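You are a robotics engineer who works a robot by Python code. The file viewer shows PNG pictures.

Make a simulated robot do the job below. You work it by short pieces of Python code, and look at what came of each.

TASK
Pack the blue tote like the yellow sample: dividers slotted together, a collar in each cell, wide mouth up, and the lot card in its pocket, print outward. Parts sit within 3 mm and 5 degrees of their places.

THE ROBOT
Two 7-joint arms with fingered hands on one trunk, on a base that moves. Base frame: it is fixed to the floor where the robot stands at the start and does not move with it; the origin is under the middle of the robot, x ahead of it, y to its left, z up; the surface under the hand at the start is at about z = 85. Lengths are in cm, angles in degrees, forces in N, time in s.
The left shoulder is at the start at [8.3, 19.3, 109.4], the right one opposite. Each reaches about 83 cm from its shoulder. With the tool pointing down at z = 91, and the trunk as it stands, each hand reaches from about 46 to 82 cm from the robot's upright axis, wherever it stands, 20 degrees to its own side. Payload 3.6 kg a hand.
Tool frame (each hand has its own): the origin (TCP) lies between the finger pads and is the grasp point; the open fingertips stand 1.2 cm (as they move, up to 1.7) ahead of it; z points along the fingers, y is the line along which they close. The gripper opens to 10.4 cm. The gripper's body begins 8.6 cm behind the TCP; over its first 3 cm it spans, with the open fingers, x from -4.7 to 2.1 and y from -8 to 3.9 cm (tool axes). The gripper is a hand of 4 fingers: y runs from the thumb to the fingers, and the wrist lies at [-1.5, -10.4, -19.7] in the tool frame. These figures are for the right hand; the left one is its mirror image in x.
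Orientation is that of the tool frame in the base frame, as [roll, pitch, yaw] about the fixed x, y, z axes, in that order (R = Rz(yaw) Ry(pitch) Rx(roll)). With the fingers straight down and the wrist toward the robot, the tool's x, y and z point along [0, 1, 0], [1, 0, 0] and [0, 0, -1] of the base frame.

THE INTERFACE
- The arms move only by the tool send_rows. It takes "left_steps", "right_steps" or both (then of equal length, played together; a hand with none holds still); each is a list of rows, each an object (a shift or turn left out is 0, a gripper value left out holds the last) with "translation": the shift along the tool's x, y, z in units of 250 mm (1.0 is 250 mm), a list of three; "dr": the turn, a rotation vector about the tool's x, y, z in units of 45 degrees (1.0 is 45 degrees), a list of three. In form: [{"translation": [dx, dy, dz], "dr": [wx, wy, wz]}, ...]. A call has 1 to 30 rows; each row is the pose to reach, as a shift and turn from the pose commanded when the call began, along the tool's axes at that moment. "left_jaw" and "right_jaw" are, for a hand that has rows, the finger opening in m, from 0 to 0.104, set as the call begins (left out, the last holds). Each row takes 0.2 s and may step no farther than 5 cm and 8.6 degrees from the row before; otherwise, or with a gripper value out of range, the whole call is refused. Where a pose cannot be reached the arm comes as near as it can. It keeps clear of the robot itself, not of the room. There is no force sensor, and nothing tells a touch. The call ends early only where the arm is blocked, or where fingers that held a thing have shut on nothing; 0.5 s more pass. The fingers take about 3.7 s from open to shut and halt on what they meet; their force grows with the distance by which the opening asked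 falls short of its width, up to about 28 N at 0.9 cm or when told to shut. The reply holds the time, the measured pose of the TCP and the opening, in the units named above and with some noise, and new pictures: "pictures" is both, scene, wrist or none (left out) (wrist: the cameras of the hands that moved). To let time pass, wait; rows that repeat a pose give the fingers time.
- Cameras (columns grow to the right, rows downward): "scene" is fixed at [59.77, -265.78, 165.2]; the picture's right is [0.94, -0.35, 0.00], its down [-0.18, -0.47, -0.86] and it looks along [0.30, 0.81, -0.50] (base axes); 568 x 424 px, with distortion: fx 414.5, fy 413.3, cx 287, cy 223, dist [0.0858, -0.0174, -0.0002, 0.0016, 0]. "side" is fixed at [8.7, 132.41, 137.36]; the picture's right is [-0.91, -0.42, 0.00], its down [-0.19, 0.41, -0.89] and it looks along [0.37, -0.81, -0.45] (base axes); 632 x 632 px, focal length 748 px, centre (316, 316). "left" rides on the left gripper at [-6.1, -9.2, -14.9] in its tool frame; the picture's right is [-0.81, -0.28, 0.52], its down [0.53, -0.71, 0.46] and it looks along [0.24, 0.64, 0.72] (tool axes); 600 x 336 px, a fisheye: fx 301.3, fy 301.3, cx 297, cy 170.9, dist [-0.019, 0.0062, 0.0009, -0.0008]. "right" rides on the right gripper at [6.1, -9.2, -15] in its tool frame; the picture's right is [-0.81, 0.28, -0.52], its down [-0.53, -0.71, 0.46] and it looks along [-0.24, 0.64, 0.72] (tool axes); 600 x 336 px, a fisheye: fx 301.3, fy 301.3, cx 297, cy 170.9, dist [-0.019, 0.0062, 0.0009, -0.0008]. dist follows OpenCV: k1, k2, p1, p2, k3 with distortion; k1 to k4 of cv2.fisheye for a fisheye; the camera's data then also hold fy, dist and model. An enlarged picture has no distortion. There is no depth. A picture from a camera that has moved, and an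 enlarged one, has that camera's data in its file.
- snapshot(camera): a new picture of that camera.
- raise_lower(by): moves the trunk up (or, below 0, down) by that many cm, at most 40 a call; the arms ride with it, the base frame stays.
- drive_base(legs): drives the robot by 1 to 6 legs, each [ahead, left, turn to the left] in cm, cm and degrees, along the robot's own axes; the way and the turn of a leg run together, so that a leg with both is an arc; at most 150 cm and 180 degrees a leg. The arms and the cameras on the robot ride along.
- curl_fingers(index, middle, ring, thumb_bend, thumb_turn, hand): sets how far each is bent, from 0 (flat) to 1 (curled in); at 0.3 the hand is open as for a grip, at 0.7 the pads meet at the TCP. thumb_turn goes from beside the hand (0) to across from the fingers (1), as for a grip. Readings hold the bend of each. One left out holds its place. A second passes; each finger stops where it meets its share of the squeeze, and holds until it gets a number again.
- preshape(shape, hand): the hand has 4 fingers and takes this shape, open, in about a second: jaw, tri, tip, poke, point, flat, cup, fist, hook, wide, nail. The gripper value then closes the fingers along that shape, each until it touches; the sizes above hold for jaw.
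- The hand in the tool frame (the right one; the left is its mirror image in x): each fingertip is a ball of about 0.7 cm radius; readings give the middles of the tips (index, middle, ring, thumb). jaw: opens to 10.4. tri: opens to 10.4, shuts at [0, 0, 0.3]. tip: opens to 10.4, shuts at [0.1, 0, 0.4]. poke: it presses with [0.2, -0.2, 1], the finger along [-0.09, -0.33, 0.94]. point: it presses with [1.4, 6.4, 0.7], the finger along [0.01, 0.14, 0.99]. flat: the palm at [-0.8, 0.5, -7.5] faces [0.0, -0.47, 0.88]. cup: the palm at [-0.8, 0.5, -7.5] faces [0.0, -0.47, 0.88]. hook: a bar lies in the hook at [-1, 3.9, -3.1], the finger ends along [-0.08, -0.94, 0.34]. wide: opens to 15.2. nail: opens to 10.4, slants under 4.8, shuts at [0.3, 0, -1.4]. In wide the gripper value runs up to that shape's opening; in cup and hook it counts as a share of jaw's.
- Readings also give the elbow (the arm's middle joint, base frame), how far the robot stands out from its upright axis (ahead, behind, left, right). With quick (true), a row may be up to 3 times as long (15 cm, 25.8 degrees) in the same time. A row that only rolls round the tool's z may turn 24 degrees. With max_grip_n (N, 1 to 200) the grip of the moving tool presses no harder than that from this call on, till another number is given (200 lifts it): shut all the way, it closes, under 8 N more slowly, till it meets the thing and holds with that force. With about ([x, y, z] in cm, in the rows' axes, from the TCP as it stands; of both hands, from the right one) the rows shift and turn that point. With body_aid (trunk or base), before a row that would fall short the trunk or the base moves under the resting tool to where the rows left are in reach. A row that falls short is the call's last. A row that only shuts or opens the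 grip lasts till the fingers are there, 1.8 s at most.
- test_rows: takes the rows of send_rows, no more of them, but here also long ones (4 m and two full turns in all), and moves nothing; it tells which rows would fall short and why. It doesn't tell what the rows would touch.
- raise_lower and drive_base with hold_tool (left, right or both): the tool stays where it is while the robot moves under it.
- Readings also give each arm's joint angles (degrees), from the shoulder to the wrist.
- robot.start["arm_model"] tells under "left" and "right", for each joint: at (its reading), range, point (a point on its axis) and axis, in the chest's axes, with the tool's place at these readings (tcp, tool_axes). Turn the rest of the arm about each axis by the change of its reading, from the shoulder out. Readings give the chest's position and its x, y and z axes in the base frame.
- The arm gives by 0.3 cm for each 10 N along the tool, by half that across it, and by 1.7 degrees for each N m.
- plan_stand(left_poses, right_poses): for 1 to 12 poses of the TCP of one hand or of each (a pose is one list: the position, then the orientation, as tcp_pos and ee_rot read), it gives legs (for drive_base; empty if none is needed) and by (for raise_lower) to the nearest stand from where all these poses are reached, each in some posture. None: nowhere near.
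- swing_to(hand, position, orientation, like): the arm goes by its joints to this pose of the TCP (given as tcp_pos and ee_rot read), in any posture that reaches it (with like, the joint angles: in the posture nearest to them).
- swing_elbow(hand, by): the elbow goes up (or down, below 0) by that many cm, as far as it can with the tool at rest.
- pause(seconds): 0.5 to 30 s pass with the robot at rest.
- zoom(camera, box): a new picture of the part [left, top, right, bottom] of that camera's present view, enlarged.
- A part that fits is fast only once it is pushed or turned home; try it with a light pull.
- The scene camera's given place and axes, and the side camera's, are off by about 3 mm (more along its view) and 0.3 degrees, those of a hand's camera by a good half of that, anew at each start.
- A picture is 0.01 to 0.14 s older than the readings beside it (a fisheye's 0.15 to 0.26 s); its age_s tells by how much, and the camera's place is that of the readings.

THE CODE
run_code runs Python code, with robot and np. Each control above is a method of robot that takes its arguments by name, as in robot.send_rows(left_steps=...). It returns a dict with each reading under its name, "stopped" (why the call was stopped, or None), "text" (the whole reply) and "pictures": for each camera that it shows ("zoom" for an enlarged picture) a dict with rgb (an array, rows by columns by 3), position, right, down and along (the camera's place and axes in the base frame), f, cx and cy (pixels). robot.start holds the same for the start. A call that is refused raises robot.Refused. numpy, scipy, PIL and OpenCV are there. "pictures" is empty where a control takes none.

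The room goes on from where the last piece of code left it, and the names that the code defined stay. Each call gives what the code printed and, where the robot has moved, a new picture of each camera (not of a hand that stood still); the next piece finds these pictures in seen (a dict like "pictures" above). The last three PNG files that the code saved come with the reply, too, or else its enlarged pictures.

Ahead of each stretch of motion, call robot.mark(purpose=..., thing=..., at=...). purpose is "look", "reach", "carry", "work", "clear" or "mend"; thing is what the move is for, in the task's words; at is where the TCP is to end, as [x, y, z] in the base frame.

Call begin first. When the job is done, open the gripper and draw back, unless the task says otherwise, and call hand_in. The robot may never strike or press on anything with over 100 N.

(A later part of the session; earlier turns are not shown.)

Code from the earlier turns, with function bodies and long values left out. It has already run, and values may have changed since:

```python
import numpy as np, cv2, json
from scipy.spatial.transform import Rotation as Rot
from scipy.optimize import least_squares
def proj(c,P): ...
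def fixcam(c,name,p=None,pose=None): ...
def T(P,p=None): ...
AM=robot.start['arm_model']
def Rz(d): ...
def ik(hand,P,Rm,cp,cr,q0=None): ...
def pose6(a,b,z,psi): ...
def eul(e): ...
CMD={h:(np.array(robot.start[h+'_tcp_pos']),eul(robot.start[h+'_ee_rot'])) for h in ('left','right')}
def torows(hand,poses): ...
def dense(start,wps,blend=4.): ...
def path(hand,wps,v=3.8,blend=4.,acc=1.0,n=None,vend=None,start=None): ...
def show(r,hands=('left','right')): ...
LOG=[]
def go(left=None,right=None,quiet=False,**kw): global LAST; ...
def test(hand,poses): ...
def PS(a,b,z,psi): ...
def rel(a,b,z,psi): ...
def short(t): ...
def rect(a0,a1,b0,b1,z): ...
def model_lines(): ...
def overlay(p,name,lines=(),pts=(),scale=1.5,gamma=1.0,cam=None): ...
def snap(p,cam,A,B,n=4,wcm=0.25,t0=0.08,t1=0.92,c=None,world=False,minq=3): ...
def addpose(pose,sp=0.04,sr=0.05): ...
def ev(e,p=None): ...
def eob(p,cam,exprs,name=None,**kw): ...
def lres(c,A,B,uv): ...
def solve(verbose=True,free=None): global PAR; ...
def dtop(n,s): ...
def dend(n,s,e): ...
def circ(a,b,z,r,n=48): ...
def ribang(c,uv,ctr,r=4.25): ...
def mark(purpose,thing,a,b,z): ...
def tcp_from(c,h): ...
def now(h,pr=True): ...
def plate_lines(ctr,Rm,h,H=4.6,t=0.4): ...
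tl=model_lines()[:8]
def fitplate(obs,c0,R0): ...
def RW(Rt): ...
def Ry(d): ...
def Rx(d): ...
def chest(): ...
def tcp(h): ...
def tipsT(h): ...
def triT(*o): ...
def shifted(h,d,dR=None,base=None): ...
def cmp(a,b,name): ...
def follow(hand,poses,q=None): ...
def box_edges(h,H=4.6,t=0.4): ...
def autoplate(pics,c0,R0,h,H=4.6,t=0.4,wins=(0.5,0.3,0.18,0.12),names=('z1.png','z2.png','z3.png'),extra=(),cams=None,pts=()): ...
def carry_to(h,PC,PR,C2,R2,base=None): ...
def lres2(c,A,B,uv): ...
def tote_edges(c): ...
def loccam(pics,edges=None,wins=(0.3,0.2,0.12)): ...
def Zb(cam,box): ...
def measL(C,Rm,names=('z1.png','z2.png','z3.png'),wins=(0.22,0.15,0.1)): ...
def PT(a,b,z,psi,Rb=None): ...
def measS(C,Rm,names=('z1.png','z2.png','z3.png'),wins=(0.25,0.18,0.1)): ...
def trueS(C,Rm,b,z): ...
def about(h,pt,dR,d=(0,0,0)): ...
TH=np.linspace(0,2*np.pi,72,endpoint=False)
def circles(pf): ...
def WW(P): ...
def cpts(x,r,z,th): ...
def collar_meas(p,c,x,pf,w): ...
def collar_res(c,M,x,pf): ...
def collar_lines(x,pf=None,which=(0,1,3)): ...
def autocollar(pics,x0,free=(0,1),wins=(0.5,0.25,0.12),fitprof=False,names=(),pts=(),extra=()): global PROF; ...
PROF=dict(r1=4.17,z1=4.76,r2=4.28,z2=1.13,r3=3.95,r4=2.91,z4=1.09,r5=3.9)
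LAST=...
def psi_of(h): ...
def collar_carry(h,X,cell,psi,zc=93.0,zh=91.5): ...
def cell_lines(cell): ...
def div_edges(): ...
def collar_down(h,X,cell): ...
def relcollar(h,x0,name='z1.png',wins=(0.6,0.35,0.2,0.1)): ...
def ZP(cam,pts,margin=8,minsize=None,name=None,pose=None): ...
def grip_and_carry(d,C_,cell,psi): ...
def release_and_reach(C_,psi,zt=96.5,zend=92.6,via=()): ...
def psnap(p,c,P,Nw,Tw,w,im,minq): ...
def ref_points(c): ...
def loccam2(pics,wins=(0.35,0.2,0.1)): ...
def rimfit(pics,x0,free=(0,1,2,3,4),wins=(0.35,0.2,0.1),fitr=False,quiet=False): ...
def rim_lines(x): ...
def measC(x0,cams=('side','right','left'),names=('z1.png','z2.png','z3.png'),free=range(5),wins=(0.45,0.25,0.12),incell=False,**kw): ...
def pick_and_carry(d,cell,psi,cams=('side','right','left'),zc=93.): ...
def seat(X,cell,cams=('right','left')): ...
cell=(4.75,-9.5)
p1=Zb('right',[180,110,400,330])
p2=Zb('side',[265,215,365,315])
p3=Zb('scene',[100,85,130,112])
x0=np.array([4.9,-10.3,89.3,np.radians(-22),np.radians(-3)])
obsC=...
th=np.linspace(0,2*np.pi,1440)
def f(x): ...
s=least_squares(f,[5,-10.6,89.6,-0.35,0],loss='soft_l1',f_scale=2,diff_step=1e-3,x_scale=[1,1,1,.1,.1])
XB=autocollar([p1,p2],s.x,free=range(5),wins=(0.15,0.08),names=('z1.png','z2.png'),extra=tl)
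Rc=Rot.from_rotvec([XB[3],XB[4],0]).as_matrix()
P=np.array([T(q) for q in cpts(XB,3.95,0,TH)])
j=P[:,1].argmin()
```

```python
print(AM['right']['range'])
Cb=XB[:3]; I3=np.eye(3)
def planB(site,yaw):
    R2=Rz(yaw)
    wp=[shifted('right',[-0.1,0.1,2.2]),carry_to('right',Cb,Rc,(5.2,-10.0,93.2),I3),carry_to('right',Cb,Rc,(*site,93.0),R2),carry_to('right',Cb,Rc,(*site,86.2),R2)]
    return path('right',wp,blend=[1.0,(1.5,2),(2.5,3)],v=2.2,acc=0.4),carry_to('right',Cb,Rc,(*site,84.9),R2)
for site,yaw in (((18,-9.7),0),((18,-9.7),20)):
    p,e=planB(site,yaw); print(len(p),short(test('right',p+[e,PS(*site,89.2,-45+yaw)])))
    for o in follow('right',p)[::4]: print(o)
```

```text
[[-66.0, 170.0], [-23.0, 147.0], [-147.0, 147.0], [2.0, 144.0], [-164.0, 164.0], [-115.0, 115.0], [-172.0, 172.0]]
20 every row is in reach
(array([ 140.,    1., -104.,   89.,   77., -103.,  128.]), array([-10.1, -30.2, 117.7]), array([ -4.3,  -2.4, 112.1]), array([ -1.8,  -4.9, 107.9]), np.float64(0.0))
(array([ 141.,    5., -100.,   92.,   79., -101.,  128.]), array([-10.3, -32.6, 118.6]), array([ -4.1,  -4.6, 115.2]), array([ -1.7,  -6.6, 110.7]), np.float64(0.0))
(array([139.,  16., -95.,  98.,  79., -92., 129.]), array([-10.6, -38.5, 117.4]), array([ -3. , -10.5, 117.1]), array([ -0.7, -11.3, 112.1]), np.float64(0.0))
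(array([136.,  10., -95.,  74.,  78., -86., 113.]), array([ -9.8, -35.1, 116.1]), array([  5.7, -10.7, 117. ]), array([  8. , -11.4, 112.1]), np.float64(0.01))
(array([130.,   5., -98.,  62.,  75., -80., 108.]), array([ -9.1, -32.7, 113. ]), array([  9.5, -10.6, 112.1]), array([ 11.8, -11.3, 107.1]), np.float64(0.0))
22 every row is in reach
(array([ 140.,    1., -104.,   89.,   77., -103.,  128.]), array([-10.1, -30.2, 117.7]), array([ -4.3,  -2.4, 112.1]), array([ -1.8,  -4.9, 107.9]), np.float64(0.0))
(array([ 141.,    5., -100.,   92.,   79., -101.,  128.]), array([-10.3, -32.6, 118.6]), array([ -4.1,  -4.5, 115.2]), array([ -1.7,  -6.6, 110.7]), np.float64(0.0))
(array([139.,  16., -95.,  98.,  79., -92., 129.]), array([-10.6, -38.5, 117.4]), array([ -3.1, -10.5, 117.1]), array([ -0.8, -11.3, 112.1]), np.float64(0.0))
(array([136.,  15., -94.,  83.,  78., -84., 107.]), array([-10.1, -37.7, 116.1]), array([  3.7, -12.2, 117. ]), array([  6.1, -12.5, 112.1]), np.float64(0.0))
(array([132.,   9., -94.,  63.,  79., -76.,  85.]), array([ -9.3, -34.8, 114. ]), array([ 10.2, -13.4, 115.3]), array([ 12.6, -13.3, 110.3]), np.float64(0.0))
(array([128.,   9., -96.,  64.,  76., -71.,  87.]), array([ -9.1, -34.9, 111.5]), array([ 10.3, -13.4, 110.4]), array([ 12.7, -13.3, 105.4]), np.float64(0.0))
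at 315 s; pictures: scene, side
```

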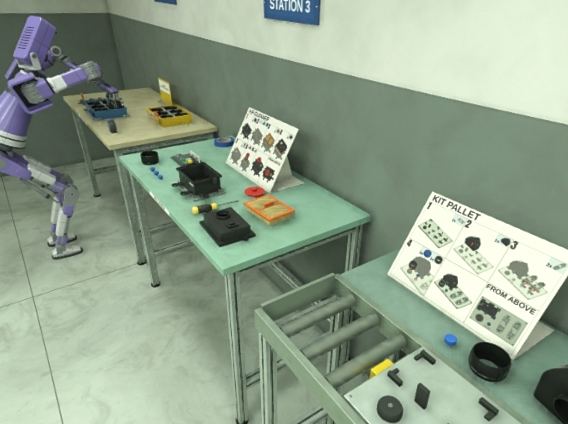

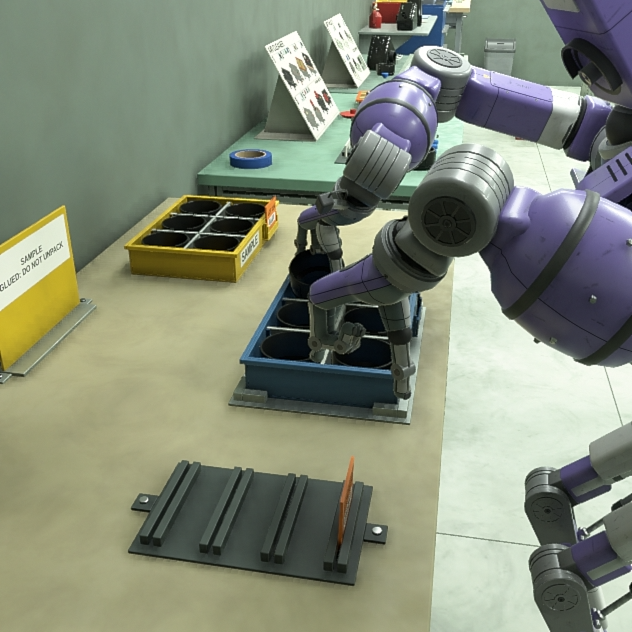

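```python
mark('mend','collar',18,-9.7,88.2)
p=path('right',[shifted('right',[-0.1,0.1,2.0]),carry_to('right',Cb,Rc,(5.2,-10.0,92.8),I3)],blend=[1.0],v=2.2,acc=0.45)
r=go(right=p)
X=measC([5.2,-10.0,92.8,0,0],cams=('side','right'))
```

```text
t 317.9 stopped None chest [7.48, 22.65, 110.61]
  right tcp(T) [  5.01 -10.17  95.95] rot [ 14.2  14.8 -42.9] err [ 0.09 -0.04 -0.01] [0.59 0.12 0.12] open 8.36 q [137.5, 17.1, -94.1, 99.3, 78.5, -91.3, 130.4] 
    tips [[-0.14, 5.07, 0.4], [-0.9, -0.24, -5.87], [-2.47, -0.4, -6.55], [0.09, -4.63, 0.32]] elbow [-10.5 -39.1 117. ]
cam corr [-0.42  0.08  0.    0.2   0.36 -0.17] med 0.022 298
base [ 5.26 -9.66 92.79] tilt [4.8 1.1] med 0.01 120
at 318 s; pictures: scene, right, side, z1.png, z2.png
```

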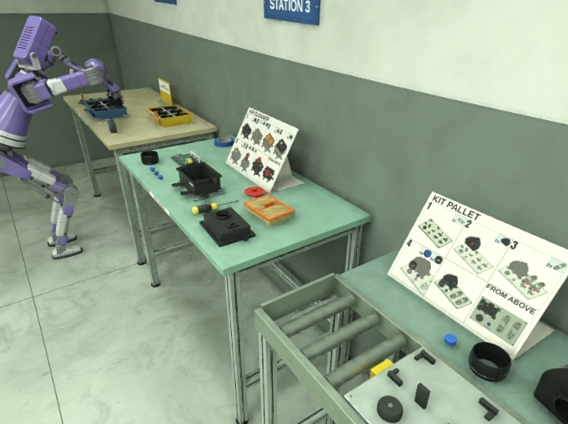

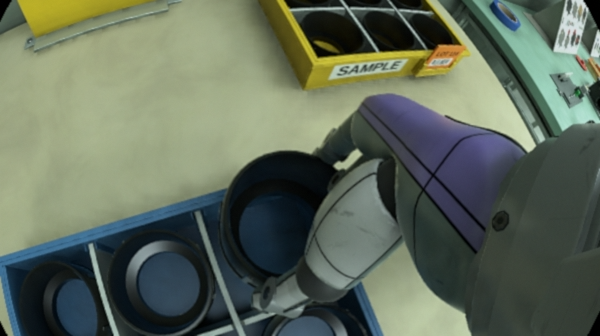

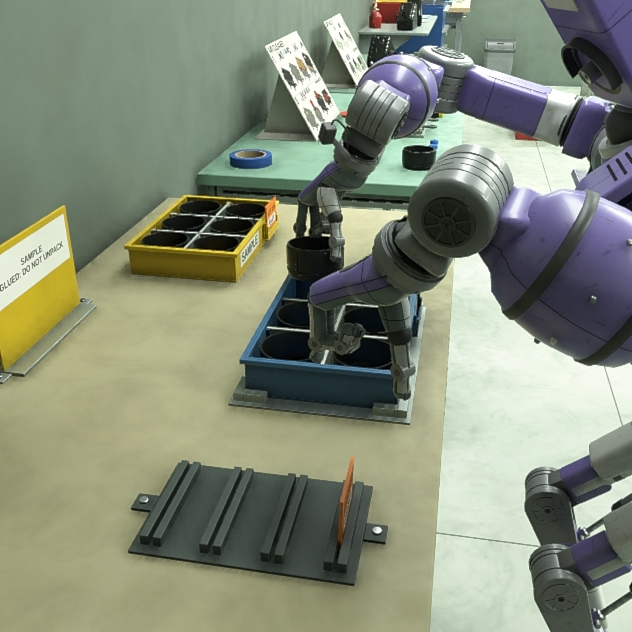

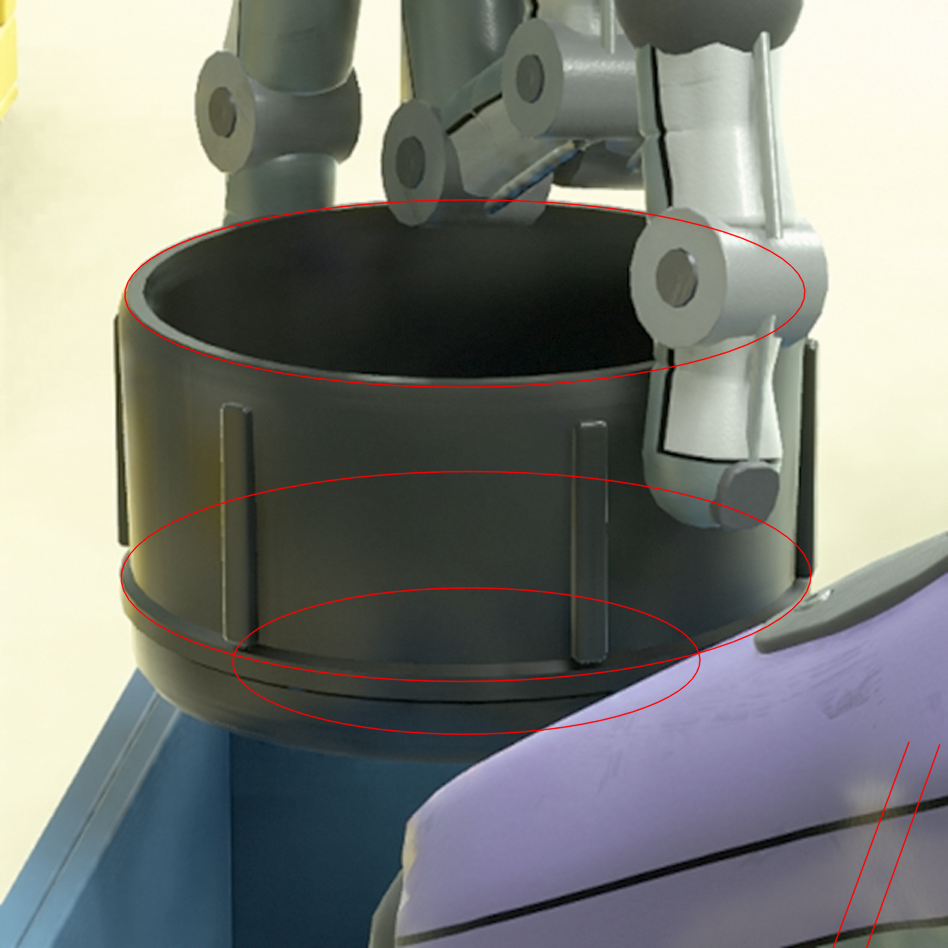

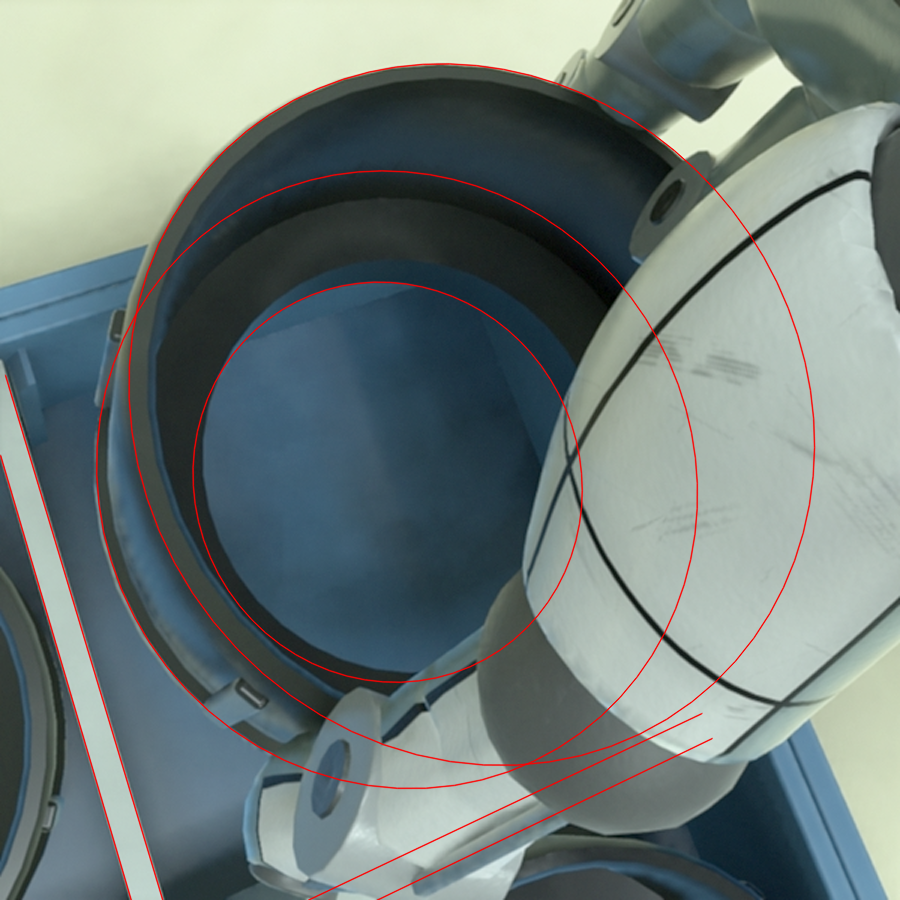

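```python
Cb=np.array([5.26,-9.6,92.75]); Rc=Rot.from_rotvec(np.radians([4.3,1.0,0])).as_matrix(); site=(18,-9.7)
p=path('right',[carry_to('right',Cb,Rc,(*site,92.8),I3),carry_to('right',Cb,Rc,(*site,85.7),I3)],blend=[(2.0,2.5)],v=2.4,acc=0.45)
print(len(p),short(test('right',p)))
r=go(right=p)
x0=np.array([*site,85.7,0,0]); pts=[x0[:3]+[4.4*np.cos(t),4.4*np.sin(t),z] for t in TH[::6] for z in (0,4.8)]
ps=ZP('side',pts,10); pr_=ZP('right',pts,10)
X=autocollar([ps,pr_],x0,free=range(5),names=('z1.png','z2.png'))
```

```text
14 every row is in reach
t 321.1 stopped None chest [7.47, 22.66, 110.66]
  right tcp(T) [17.74 -9.95 88.86] rot [ 11.6  11.1 -43.3] err [ 0.13  0.04 -0.08] [0.55 0.15 0.28] open 8.36 q [128.6, 3.8, -100.5, 62.3, 71.9, -80.0, 109.3] 
    tips [[-0.14, 5.07, 0.4], [-0.9, -0.24, -5.87], [-2.47, -0.4, -6.55], [0.09, -4.63, 0.32]] elbow [ -9.  -32.  111.9]
base [17.83 -9.88 85.58] tilt [0.8 0.1] med 0.013 138
at 321 s; pictures: scene, right, side, z1.png, z2.png
```

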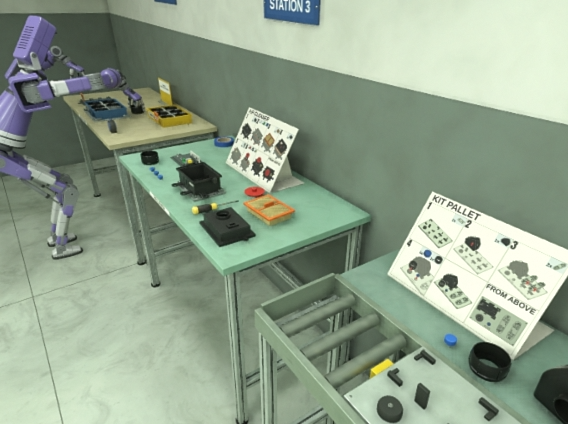

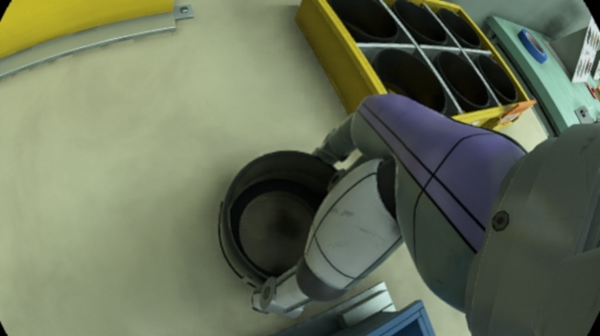

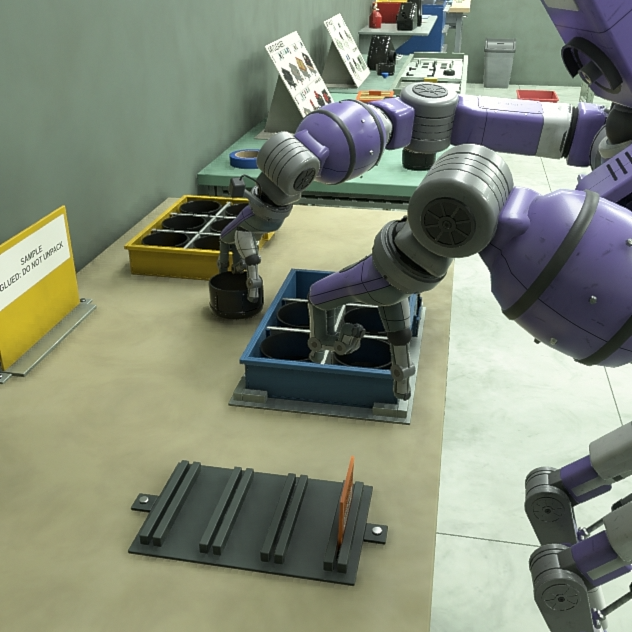

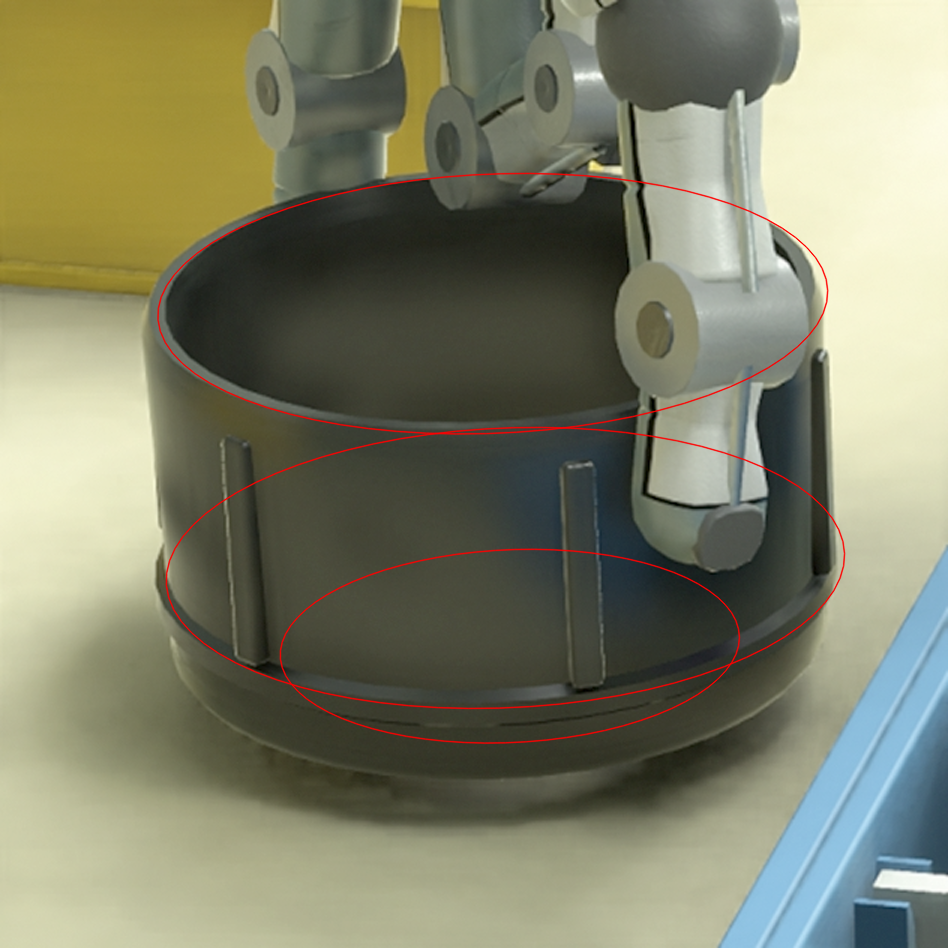

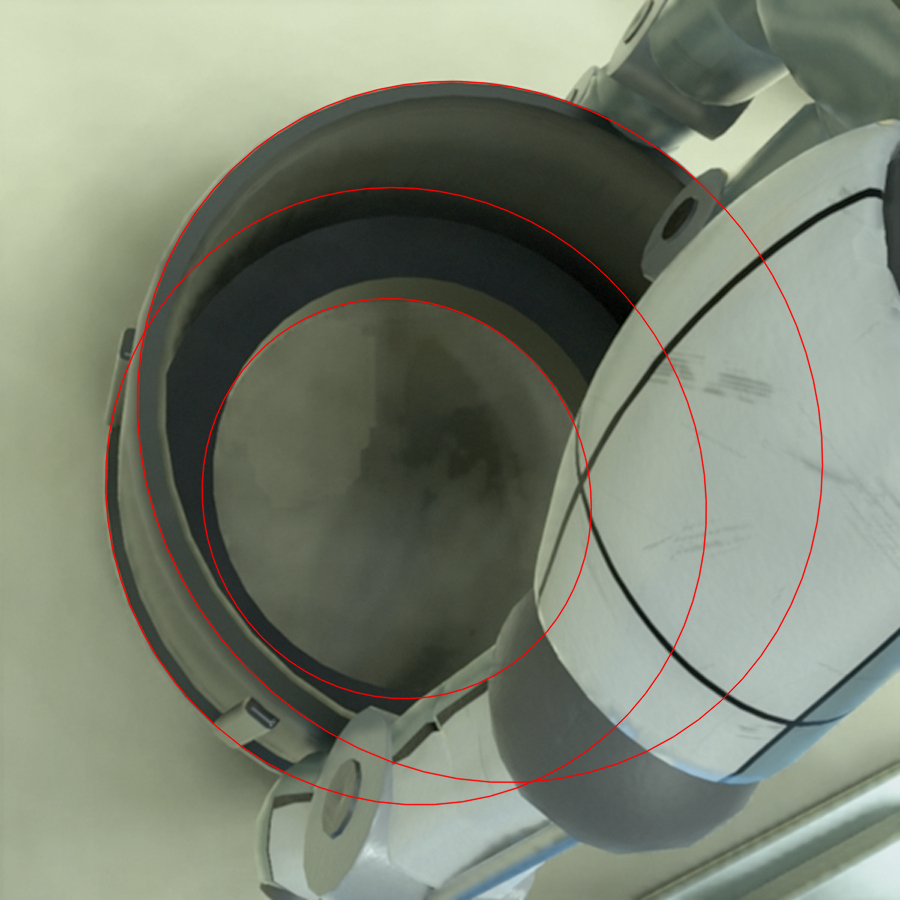

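```python
r=go(right=path('right',[shifted('right',[0,0,-0.62])],v=1,acc=0.3),quiet=True)
r=go(right=[CMD['right']],right_jaw=0.097); ft=r['right_fingertips']
if ft[0][1]-ft[3][1]>10.3:
    c=T(CMD['right'][0])
    r=go(right=path('right',[PS(c[0]+0.09,c[1]+0.07,c[2]+0.98,-44)],v=2.6,acc=0.9))
    out=relcollar('right',[17.85,-9.85,85,0,0],name='z2.png')
    x0=np.array([17.9,-9.8,85,0,0]); ps=ZP('side',[x0[:3]+[5*np.cos(t),5*np.sin(t),z] for t in TH[::6] for z in (0,4.8)],10)
    xs=autocollar([ps],x0,free=(0,1),wins=(0.4,0.2,0.1),names=('z1.png',),pts=list(tipsT('right')))
```

```text
t 323.6 stopped None chest [7.45, 22.66, 110.66]
  right tcp(T) [ 17.76 -10.01  88.31] rot [ 11.6  11.  -43.4] err [ 0.16 -0.02 -0.01] [0.48 0.08 0.16] open 9.77 q [128.1, 3.5, -100.6, 61.9, 71.5, -79.7, 109.4] 
    tips [[0.09, 5.68, 0.25], [-0.88, -0.41, -4.31], [-2.54, -0.71, -5.59], [0.1, -5.75, 0.21]] elbow [ -8.8 -31.4 111.7]
t 325.6 stopped None chest [7.37, 22.74, 110.42]
  right tcp(T) [17.75 -9.93 89.25] rot [  0.3   0.6 -44.2] err [ 0.06 -0.01 -0.05] [ 0.63  0.22 -0.19] open 9.23 q [126.5, -7.2, -98.0, 48.9, 62.2, -92.0, 100.1] 
    tips [[0.01, 5.59, 0.32], [-0.85, -0.37, -4.68], [-2.54, -0.71, -5.59], [-0.02, -5.58, 0.14]] elbow [ -9.7 -25.8 110.7]
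base [17.66 -9.27 86.39] tilt [0. 0.] med 0.007 16
collar top centre - tcp (T) [-0.04  0.8   1.92] tool [ 0.55 -0.6  -1.91]
base [ 18.25 -10.67  85.  ] tilt [0. 0.] med 0.007 8
at 326 s; pictures: scene, right, side, z2.png, z1.png
```

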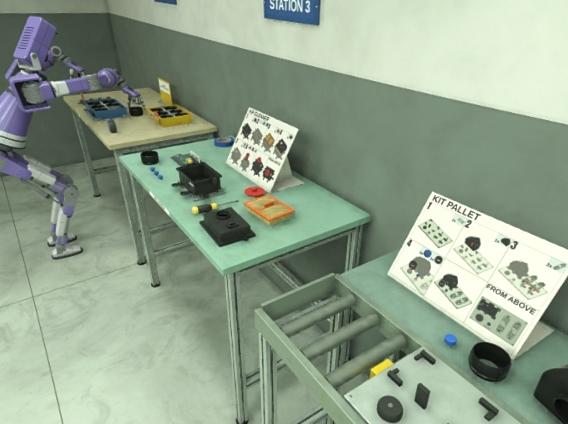

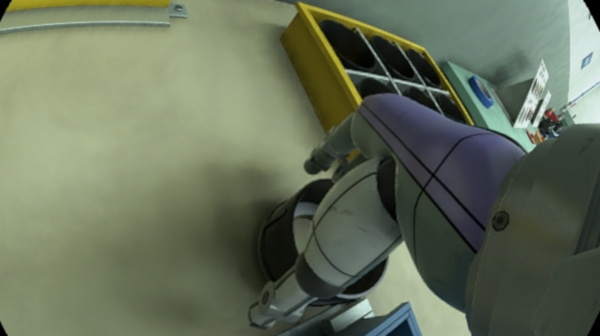

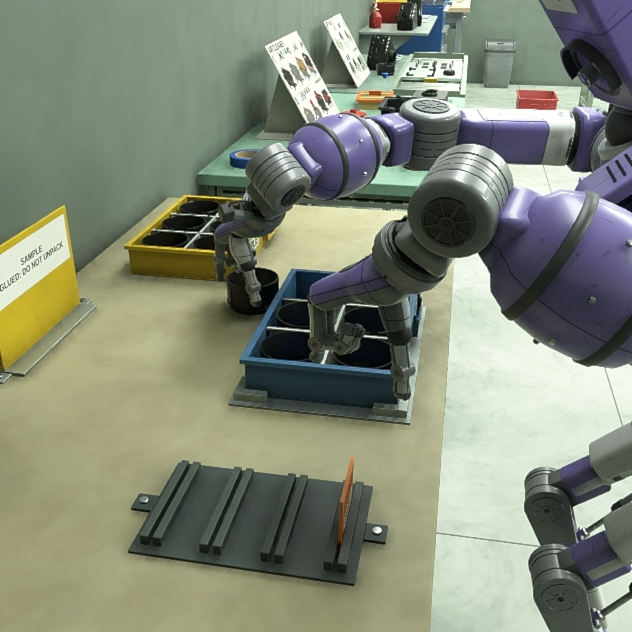

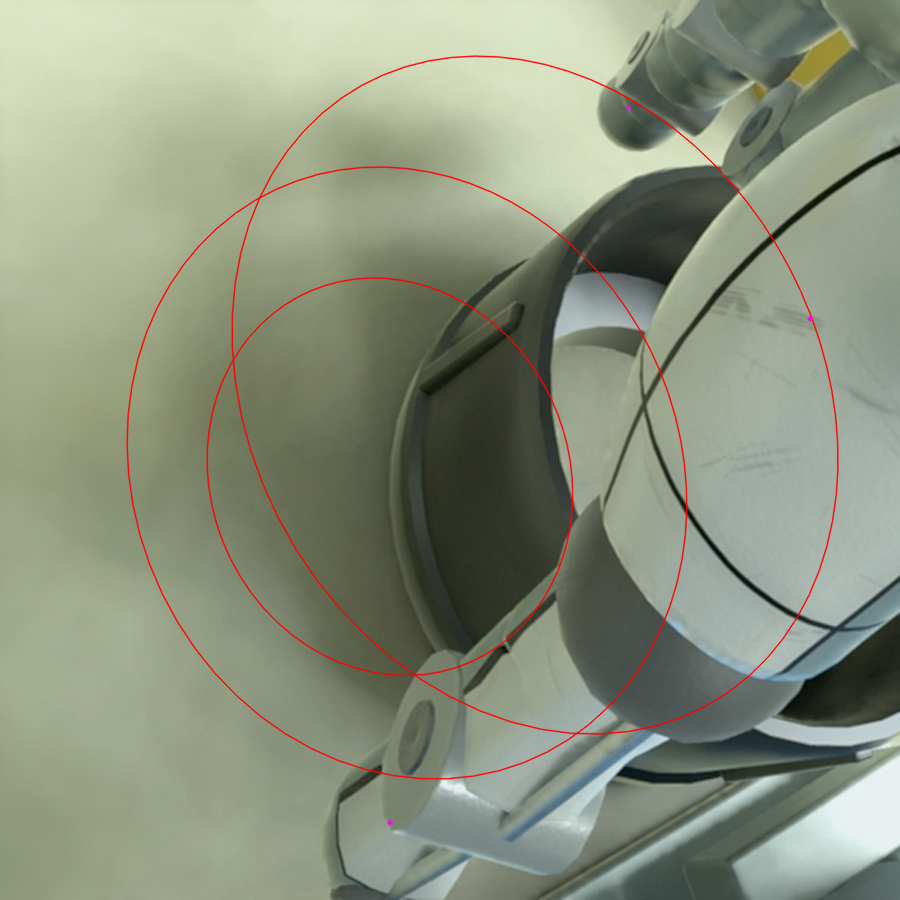

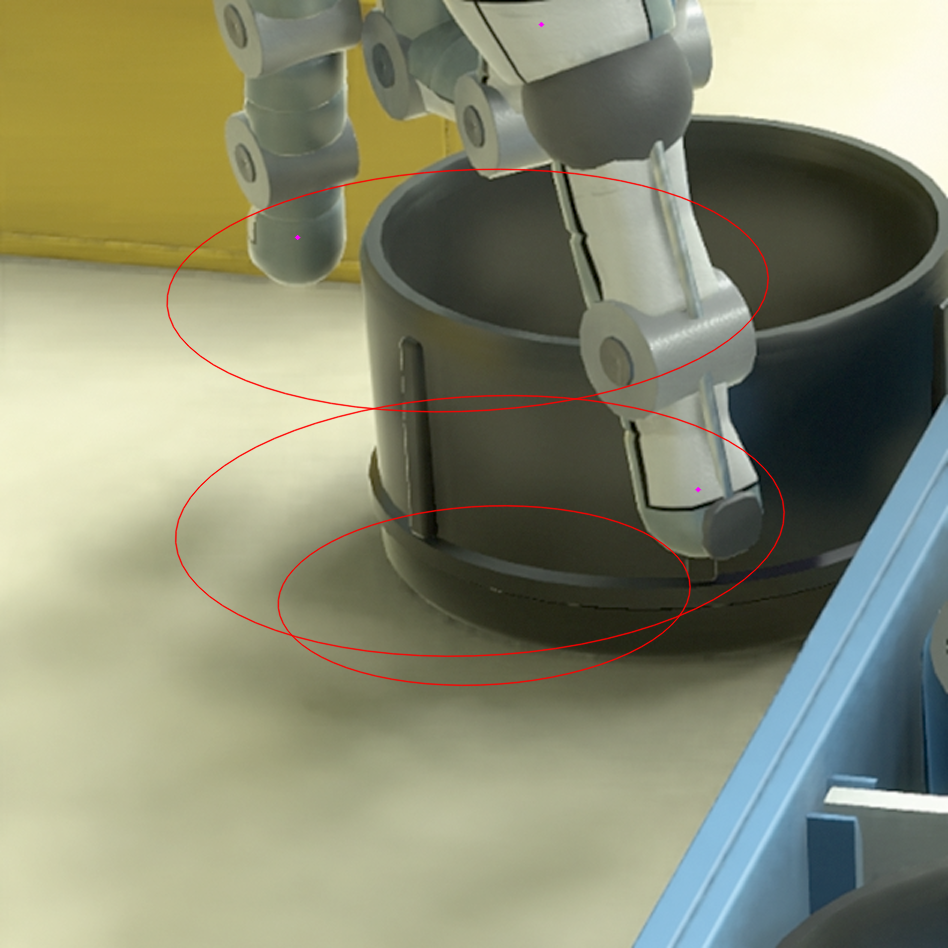

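```python
x0=np.array([15.5,-12.3,85,0,0]); pts=[x0[:3]+[5*np.cos(t),5*np.sin(t),z] for t in TH[::6] for z in (0,4.8)]
ps=ZP('side',pts,10); pr_=ZP('right',pts,10)
xs=autocollar([ps],x0,free=(0,1),wins=(0.6,0.4,0.2,0.1))
xr=autocollar([pr_],xs,free=(0,1),wins=(0.4,0.2,0.1))
def ribs(x,ph): return [(x[:3]+[4.38*np.cos(t),4.38*np.sin(t),1.2],x[:3]+[4.38*np.cos(t),4.38*np.sin(t),4.3]) for t in np.radians(ph+np.arange(0,360,60))]
overlay(ps,'z1.png',collar_lines(xs)+ribs(xs,0)+tl,gamma=0.7); overlay(pr_,'z2.png',collar_lines(xr)+ribs(xr,0)+tl,gamma=0.7)
print(T(tcp_from(pr_,'right')[0]),T(CMD['right'][0]))
```

```text
base [ 16.15 -13.11  85.  ] tilt [0. 0.] med 0.011 53
base [ 16.05 -13.44  85.  ] tilt [0. 0.] med 0.017 51
[ 17.693 -10.066  89.227] [17.693 -9.916 89.297]
at 326 s; pictures: z1.png, z2.png
```

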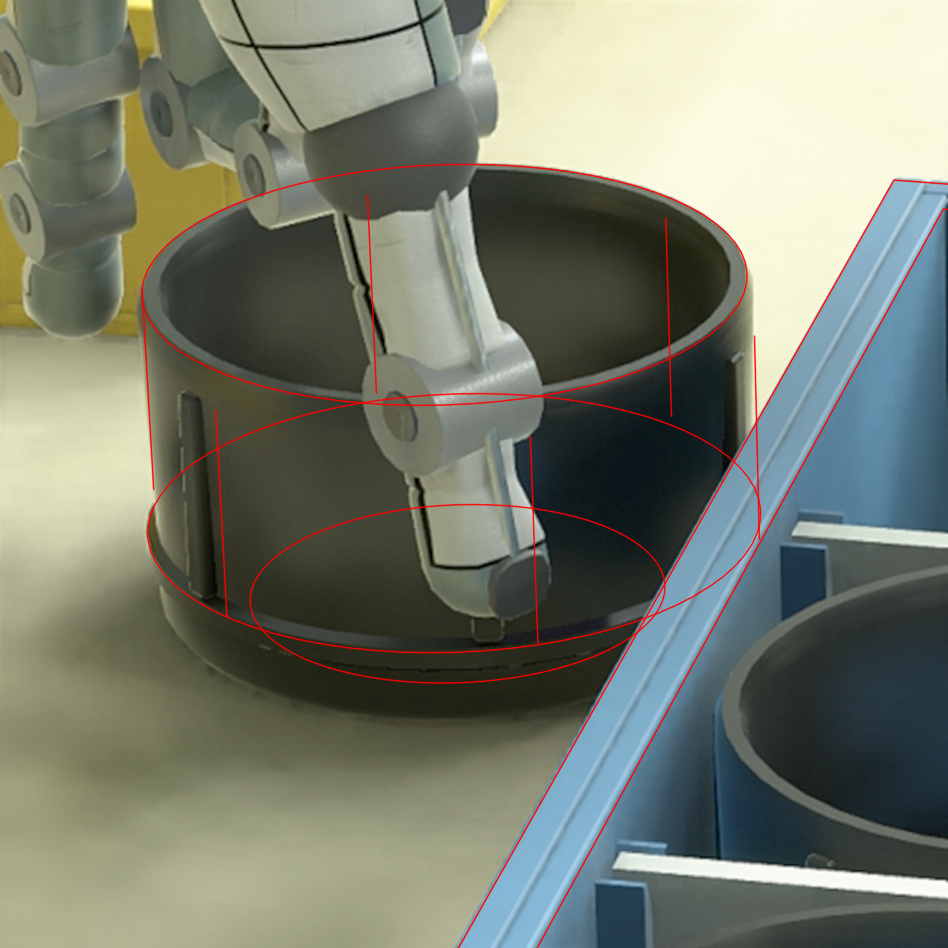

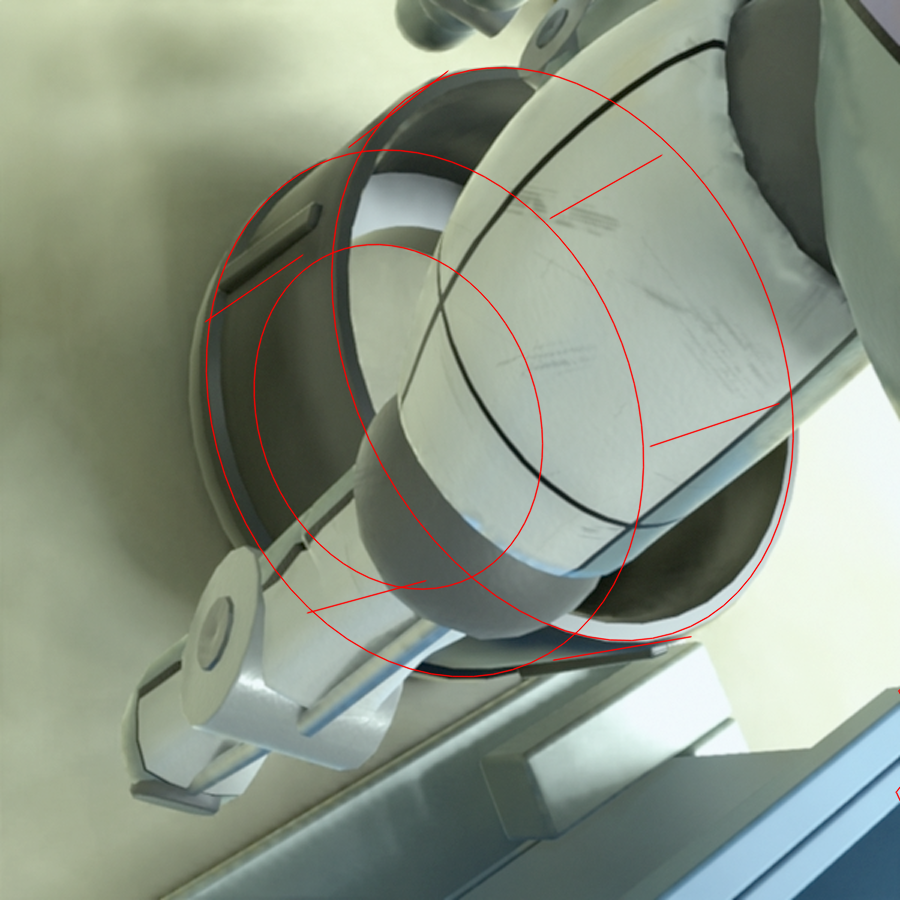

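```python
c=T(CMD['right'][0]); tg=c+[-1.62,-3.3,0]
via=(c+tg)/2+[0.5,-0.55,0.6]
p=path('right',[PS(*via,-49),PS(*tg,-54)],blend=1.5,v=1.4,acc=0.4)
for P,Rm in p:
    print([round(np.linalg.norm((T(P+Rm@np.array(t))-tg)[:2]),2) for t in ([0,5.59,0.3],[0,-5.58,0.15])],end=' ')
print(short(test('right',p)))
mark('mend','collar',*tg)
r=go(right=p)
out=relcollar('right',[16.07,-13.35,85,0,0],name='z2.png')
ps=ZP('side',pts,10); xs=autocollar([ps],xs,free=(0,1),wins=(0.4,0.2,0.1),names=('z1.png',),pts=list(tipsT('right')))
```

```text
[np.float64(5.65), np.float64(7.45)] [np.float64(5.61), np.float64(7.17)] [np.float64(5.62), np.float64(6.73)] [np.float64(5.7), np.float64(6.19)] [np.float64(5.71), np.float64(5.82)] [np.float64(5.63), np.float64(5.66)] [np.float64(5.58), np.float64(5.61)] [np.float64(5.58), np.float64(5.59)] [np.float64(5.59), np.float64(5.58)] every row is in reach
t 327.6 stopped None chest [7.36, 22.74, 110.47]
  right tcp(T) [ 15.94 -13.22  88.97] rot [  0.2   0.8 -54.1] err [-0.13 -0.01 -0.33] [ 0.77  0.31 -0.09] open 9.23 q [124.4, -1.9, -93.3, 56.5, 59.0, -100.9, 109.3] 
    tips [[0.01, 5.59, 0.32], [-0.85, -0.37, -4.68], [-2.54, -0.71, -5.59], [-0.02, -5.58, 0.14]] elbow [ -9.1 -28.7 109.6]
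base [ 15.91 -13.26  85.05] tilt [0. 0.] med 0.011 80
collar top centre - tcp (T) [-0.05 -0.02  0.69] tool [-0.05 -0.02 -0.69]
base [ 16.15 -13.12  85.  ] tilt [0. 0.] med 0.011 58
at 328 s; pictures: scene, right, side, z2.png, z1.png
```

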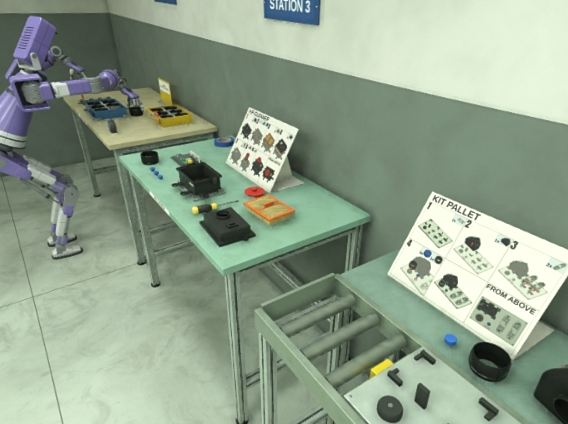

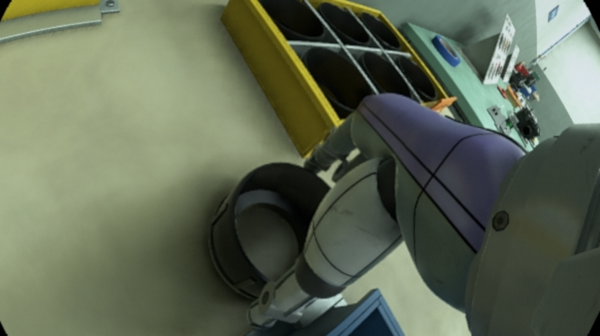

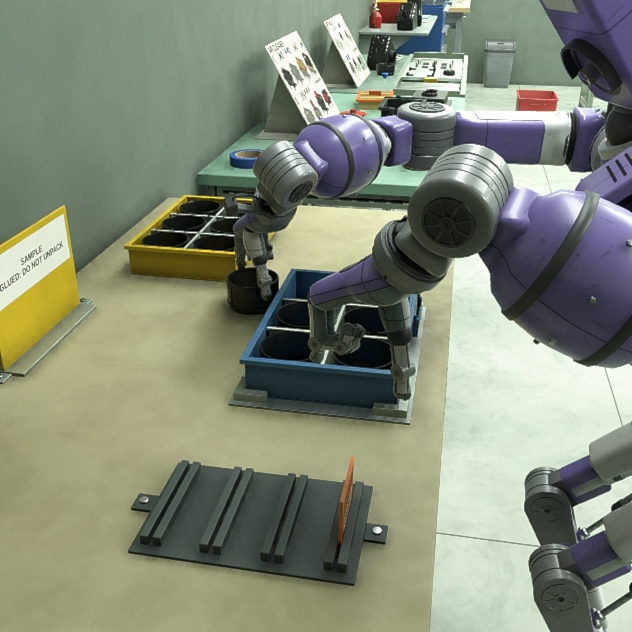

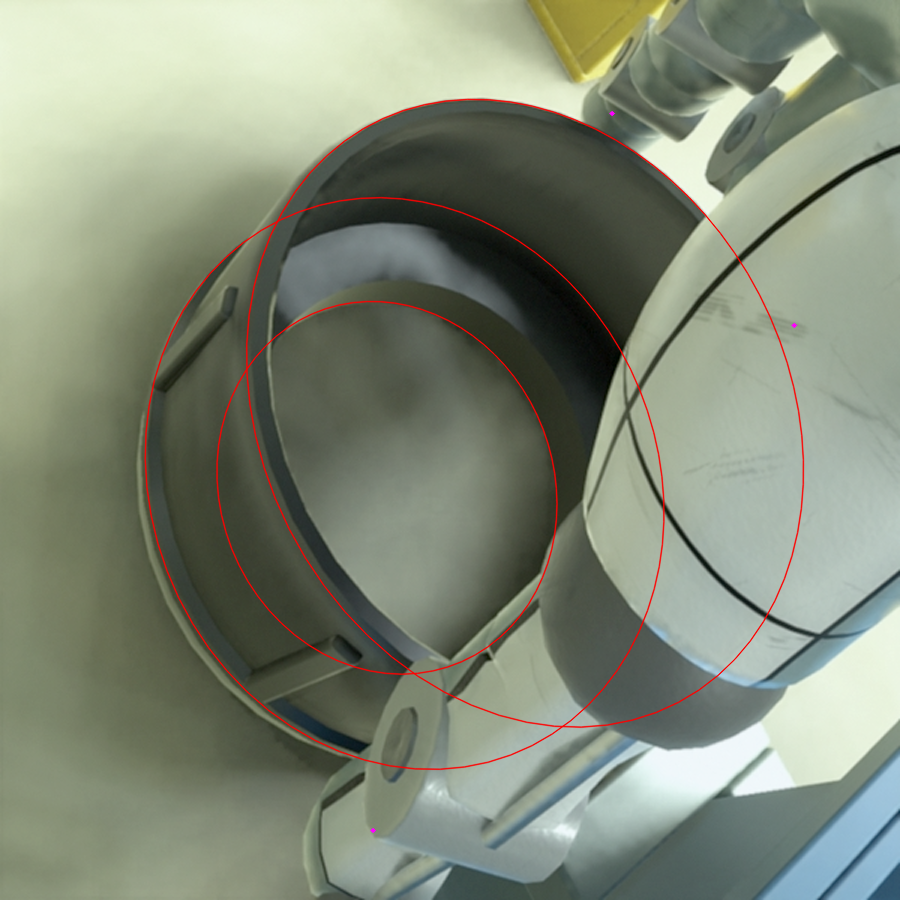

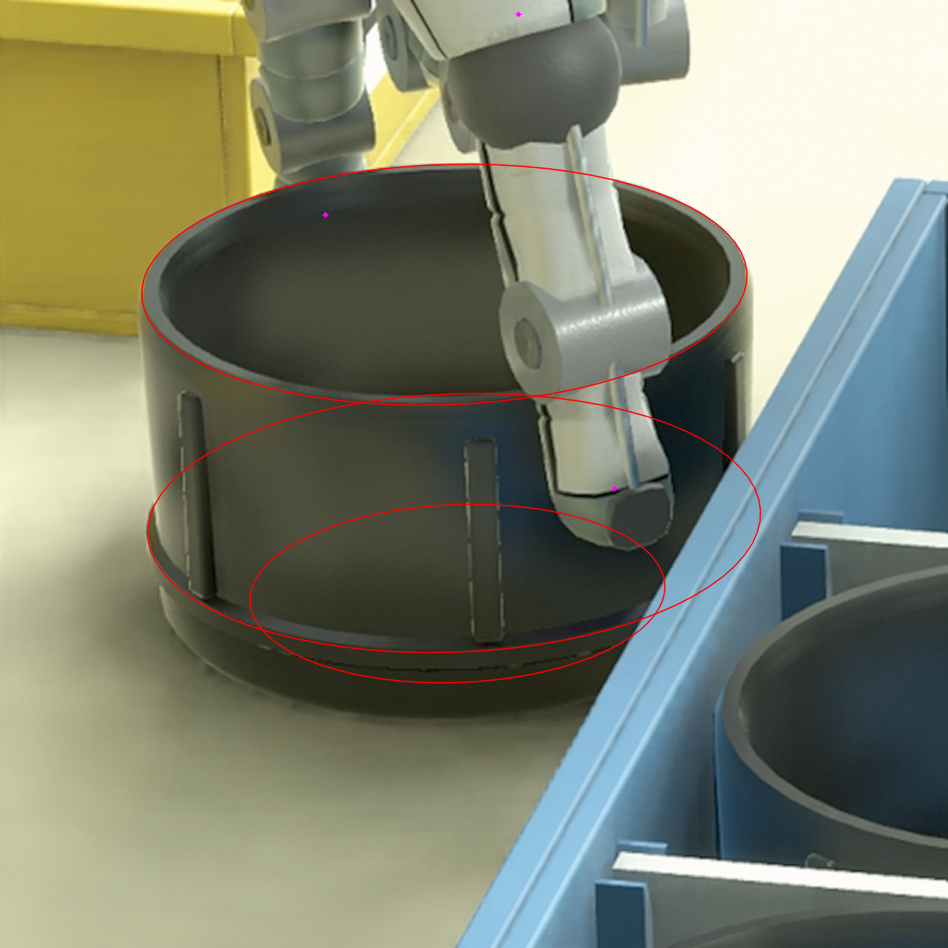

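```python
r=go(right=[CMD['right']]*2,right_jaw=0.0,max_grip_n=6)
ft=r['right_fingertips']
if 9.1<ft[0][1]-ft[3][1]<9.8:
    xg,dg=relcollar('right',[16.0,-13.25,85,0,0],name=None)
    C_=T(CMD['right'][0])+[0.2,0.2,-4.15]
    mark('carry','collar',*cell,90.0)
    p,ok=collar_carry('right',C_,cell,-45,zc=93.6,zh=91.6)
    print([T(q[0]).round(1) for q in p])
    if ok:
        r=go(right=p)
        X=measC([*cell,91.6,0,0],cams=('side','right'))
        pw=Zb('right',[60,36,360,336]); pw2=Zb('right',[230,216,390,336]); loccam2([pw,pw2,Zb('right',[0,180,230,336])]); overlay(pw,'z3.png',tl+div_edges(),gamma=0.6)
```

```text
t 329.1 stopped None chest [7.36, 22.73, 110.47]
  right tcp(T) [ 15.94 -13.2   88.96] rot [  0.2   0.8 -54.1] err [-0.14  0.01 -0.34] [ 0.77  0.31 -0.09] open 8.17 q [124.4, -2.0, -93.3, 56.5, 59.0, -100.9, 109.2] 
    tips [[0.01, 4.64, 0.38], [-0.79, -0.29, -5.41], [-2.54, -0.67, -6.2], [-0.01, -4.8, 0.28]] elbow [ -8.6 -29.  109.8]
base [ 15.93 -13.11  85.15] tilt [0. 0.] med 0.008 74
collar top centre - tcp (T) [-0.02  0.11  0.81] tool [ 0.05 -0.11 -0.8 ]
13 every row is in reach
[array([ 16.1, -13.2,  89.6]), array([ 16.1, -13.2,  90.5]), array([ 16.1, -13.2,  91.8]), array([ 16.1, -13.2,  93.6]), array([ 16. , -13.2,  95.9]), array([ 14.2, -12.7,  97.6]), array([ 11.6, -11.9,  97.8]), array([  9.1, -11.1,  97.8]), array([  7.2, -10.5,  97.7]), array([  5.6, -10. ,  97.4]), array([ 4.7, -9.7, 96.8]), array([ 4.6, -9.7, 96. ]), array([ 4.6, -9.7, 95.8])]
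t 332.1 stopped None chest [7.38, 22.81, 110.47]
  right tcp(T) [ 4.81 -9.78 95.69] rot [  0.2   0.5 -45. ] err [ 0.23 -0.05 -0.06] [0.49 0.21 0.01] open 8.24 q [140.9, 3.4, -99.8, 89.0, 78.9, -104.2, 125.9] 
    tips [[0.01, 4.64, 0.38], [-0.83, -0.17, -5.92], [-2.48, -0.42, -6.58], [0.01, -4.83, 0.42]] elbow [-10.2 -31.7 118.8]
cam corr [-0.25 -0.1  -0.21  0.11 -0.13 -0.1 ] med 0.025 248
base [ 4.86 -9.5  91.6 ] tilt [0.2 0.3] med 0.013 106
cam corr [-0.26 -0.07 -0.21  0.12 -0.09 -0.07] med 0.012 273
at 332 s; pictures: scene, right, side, z1.png, z2.png, z3.png
```

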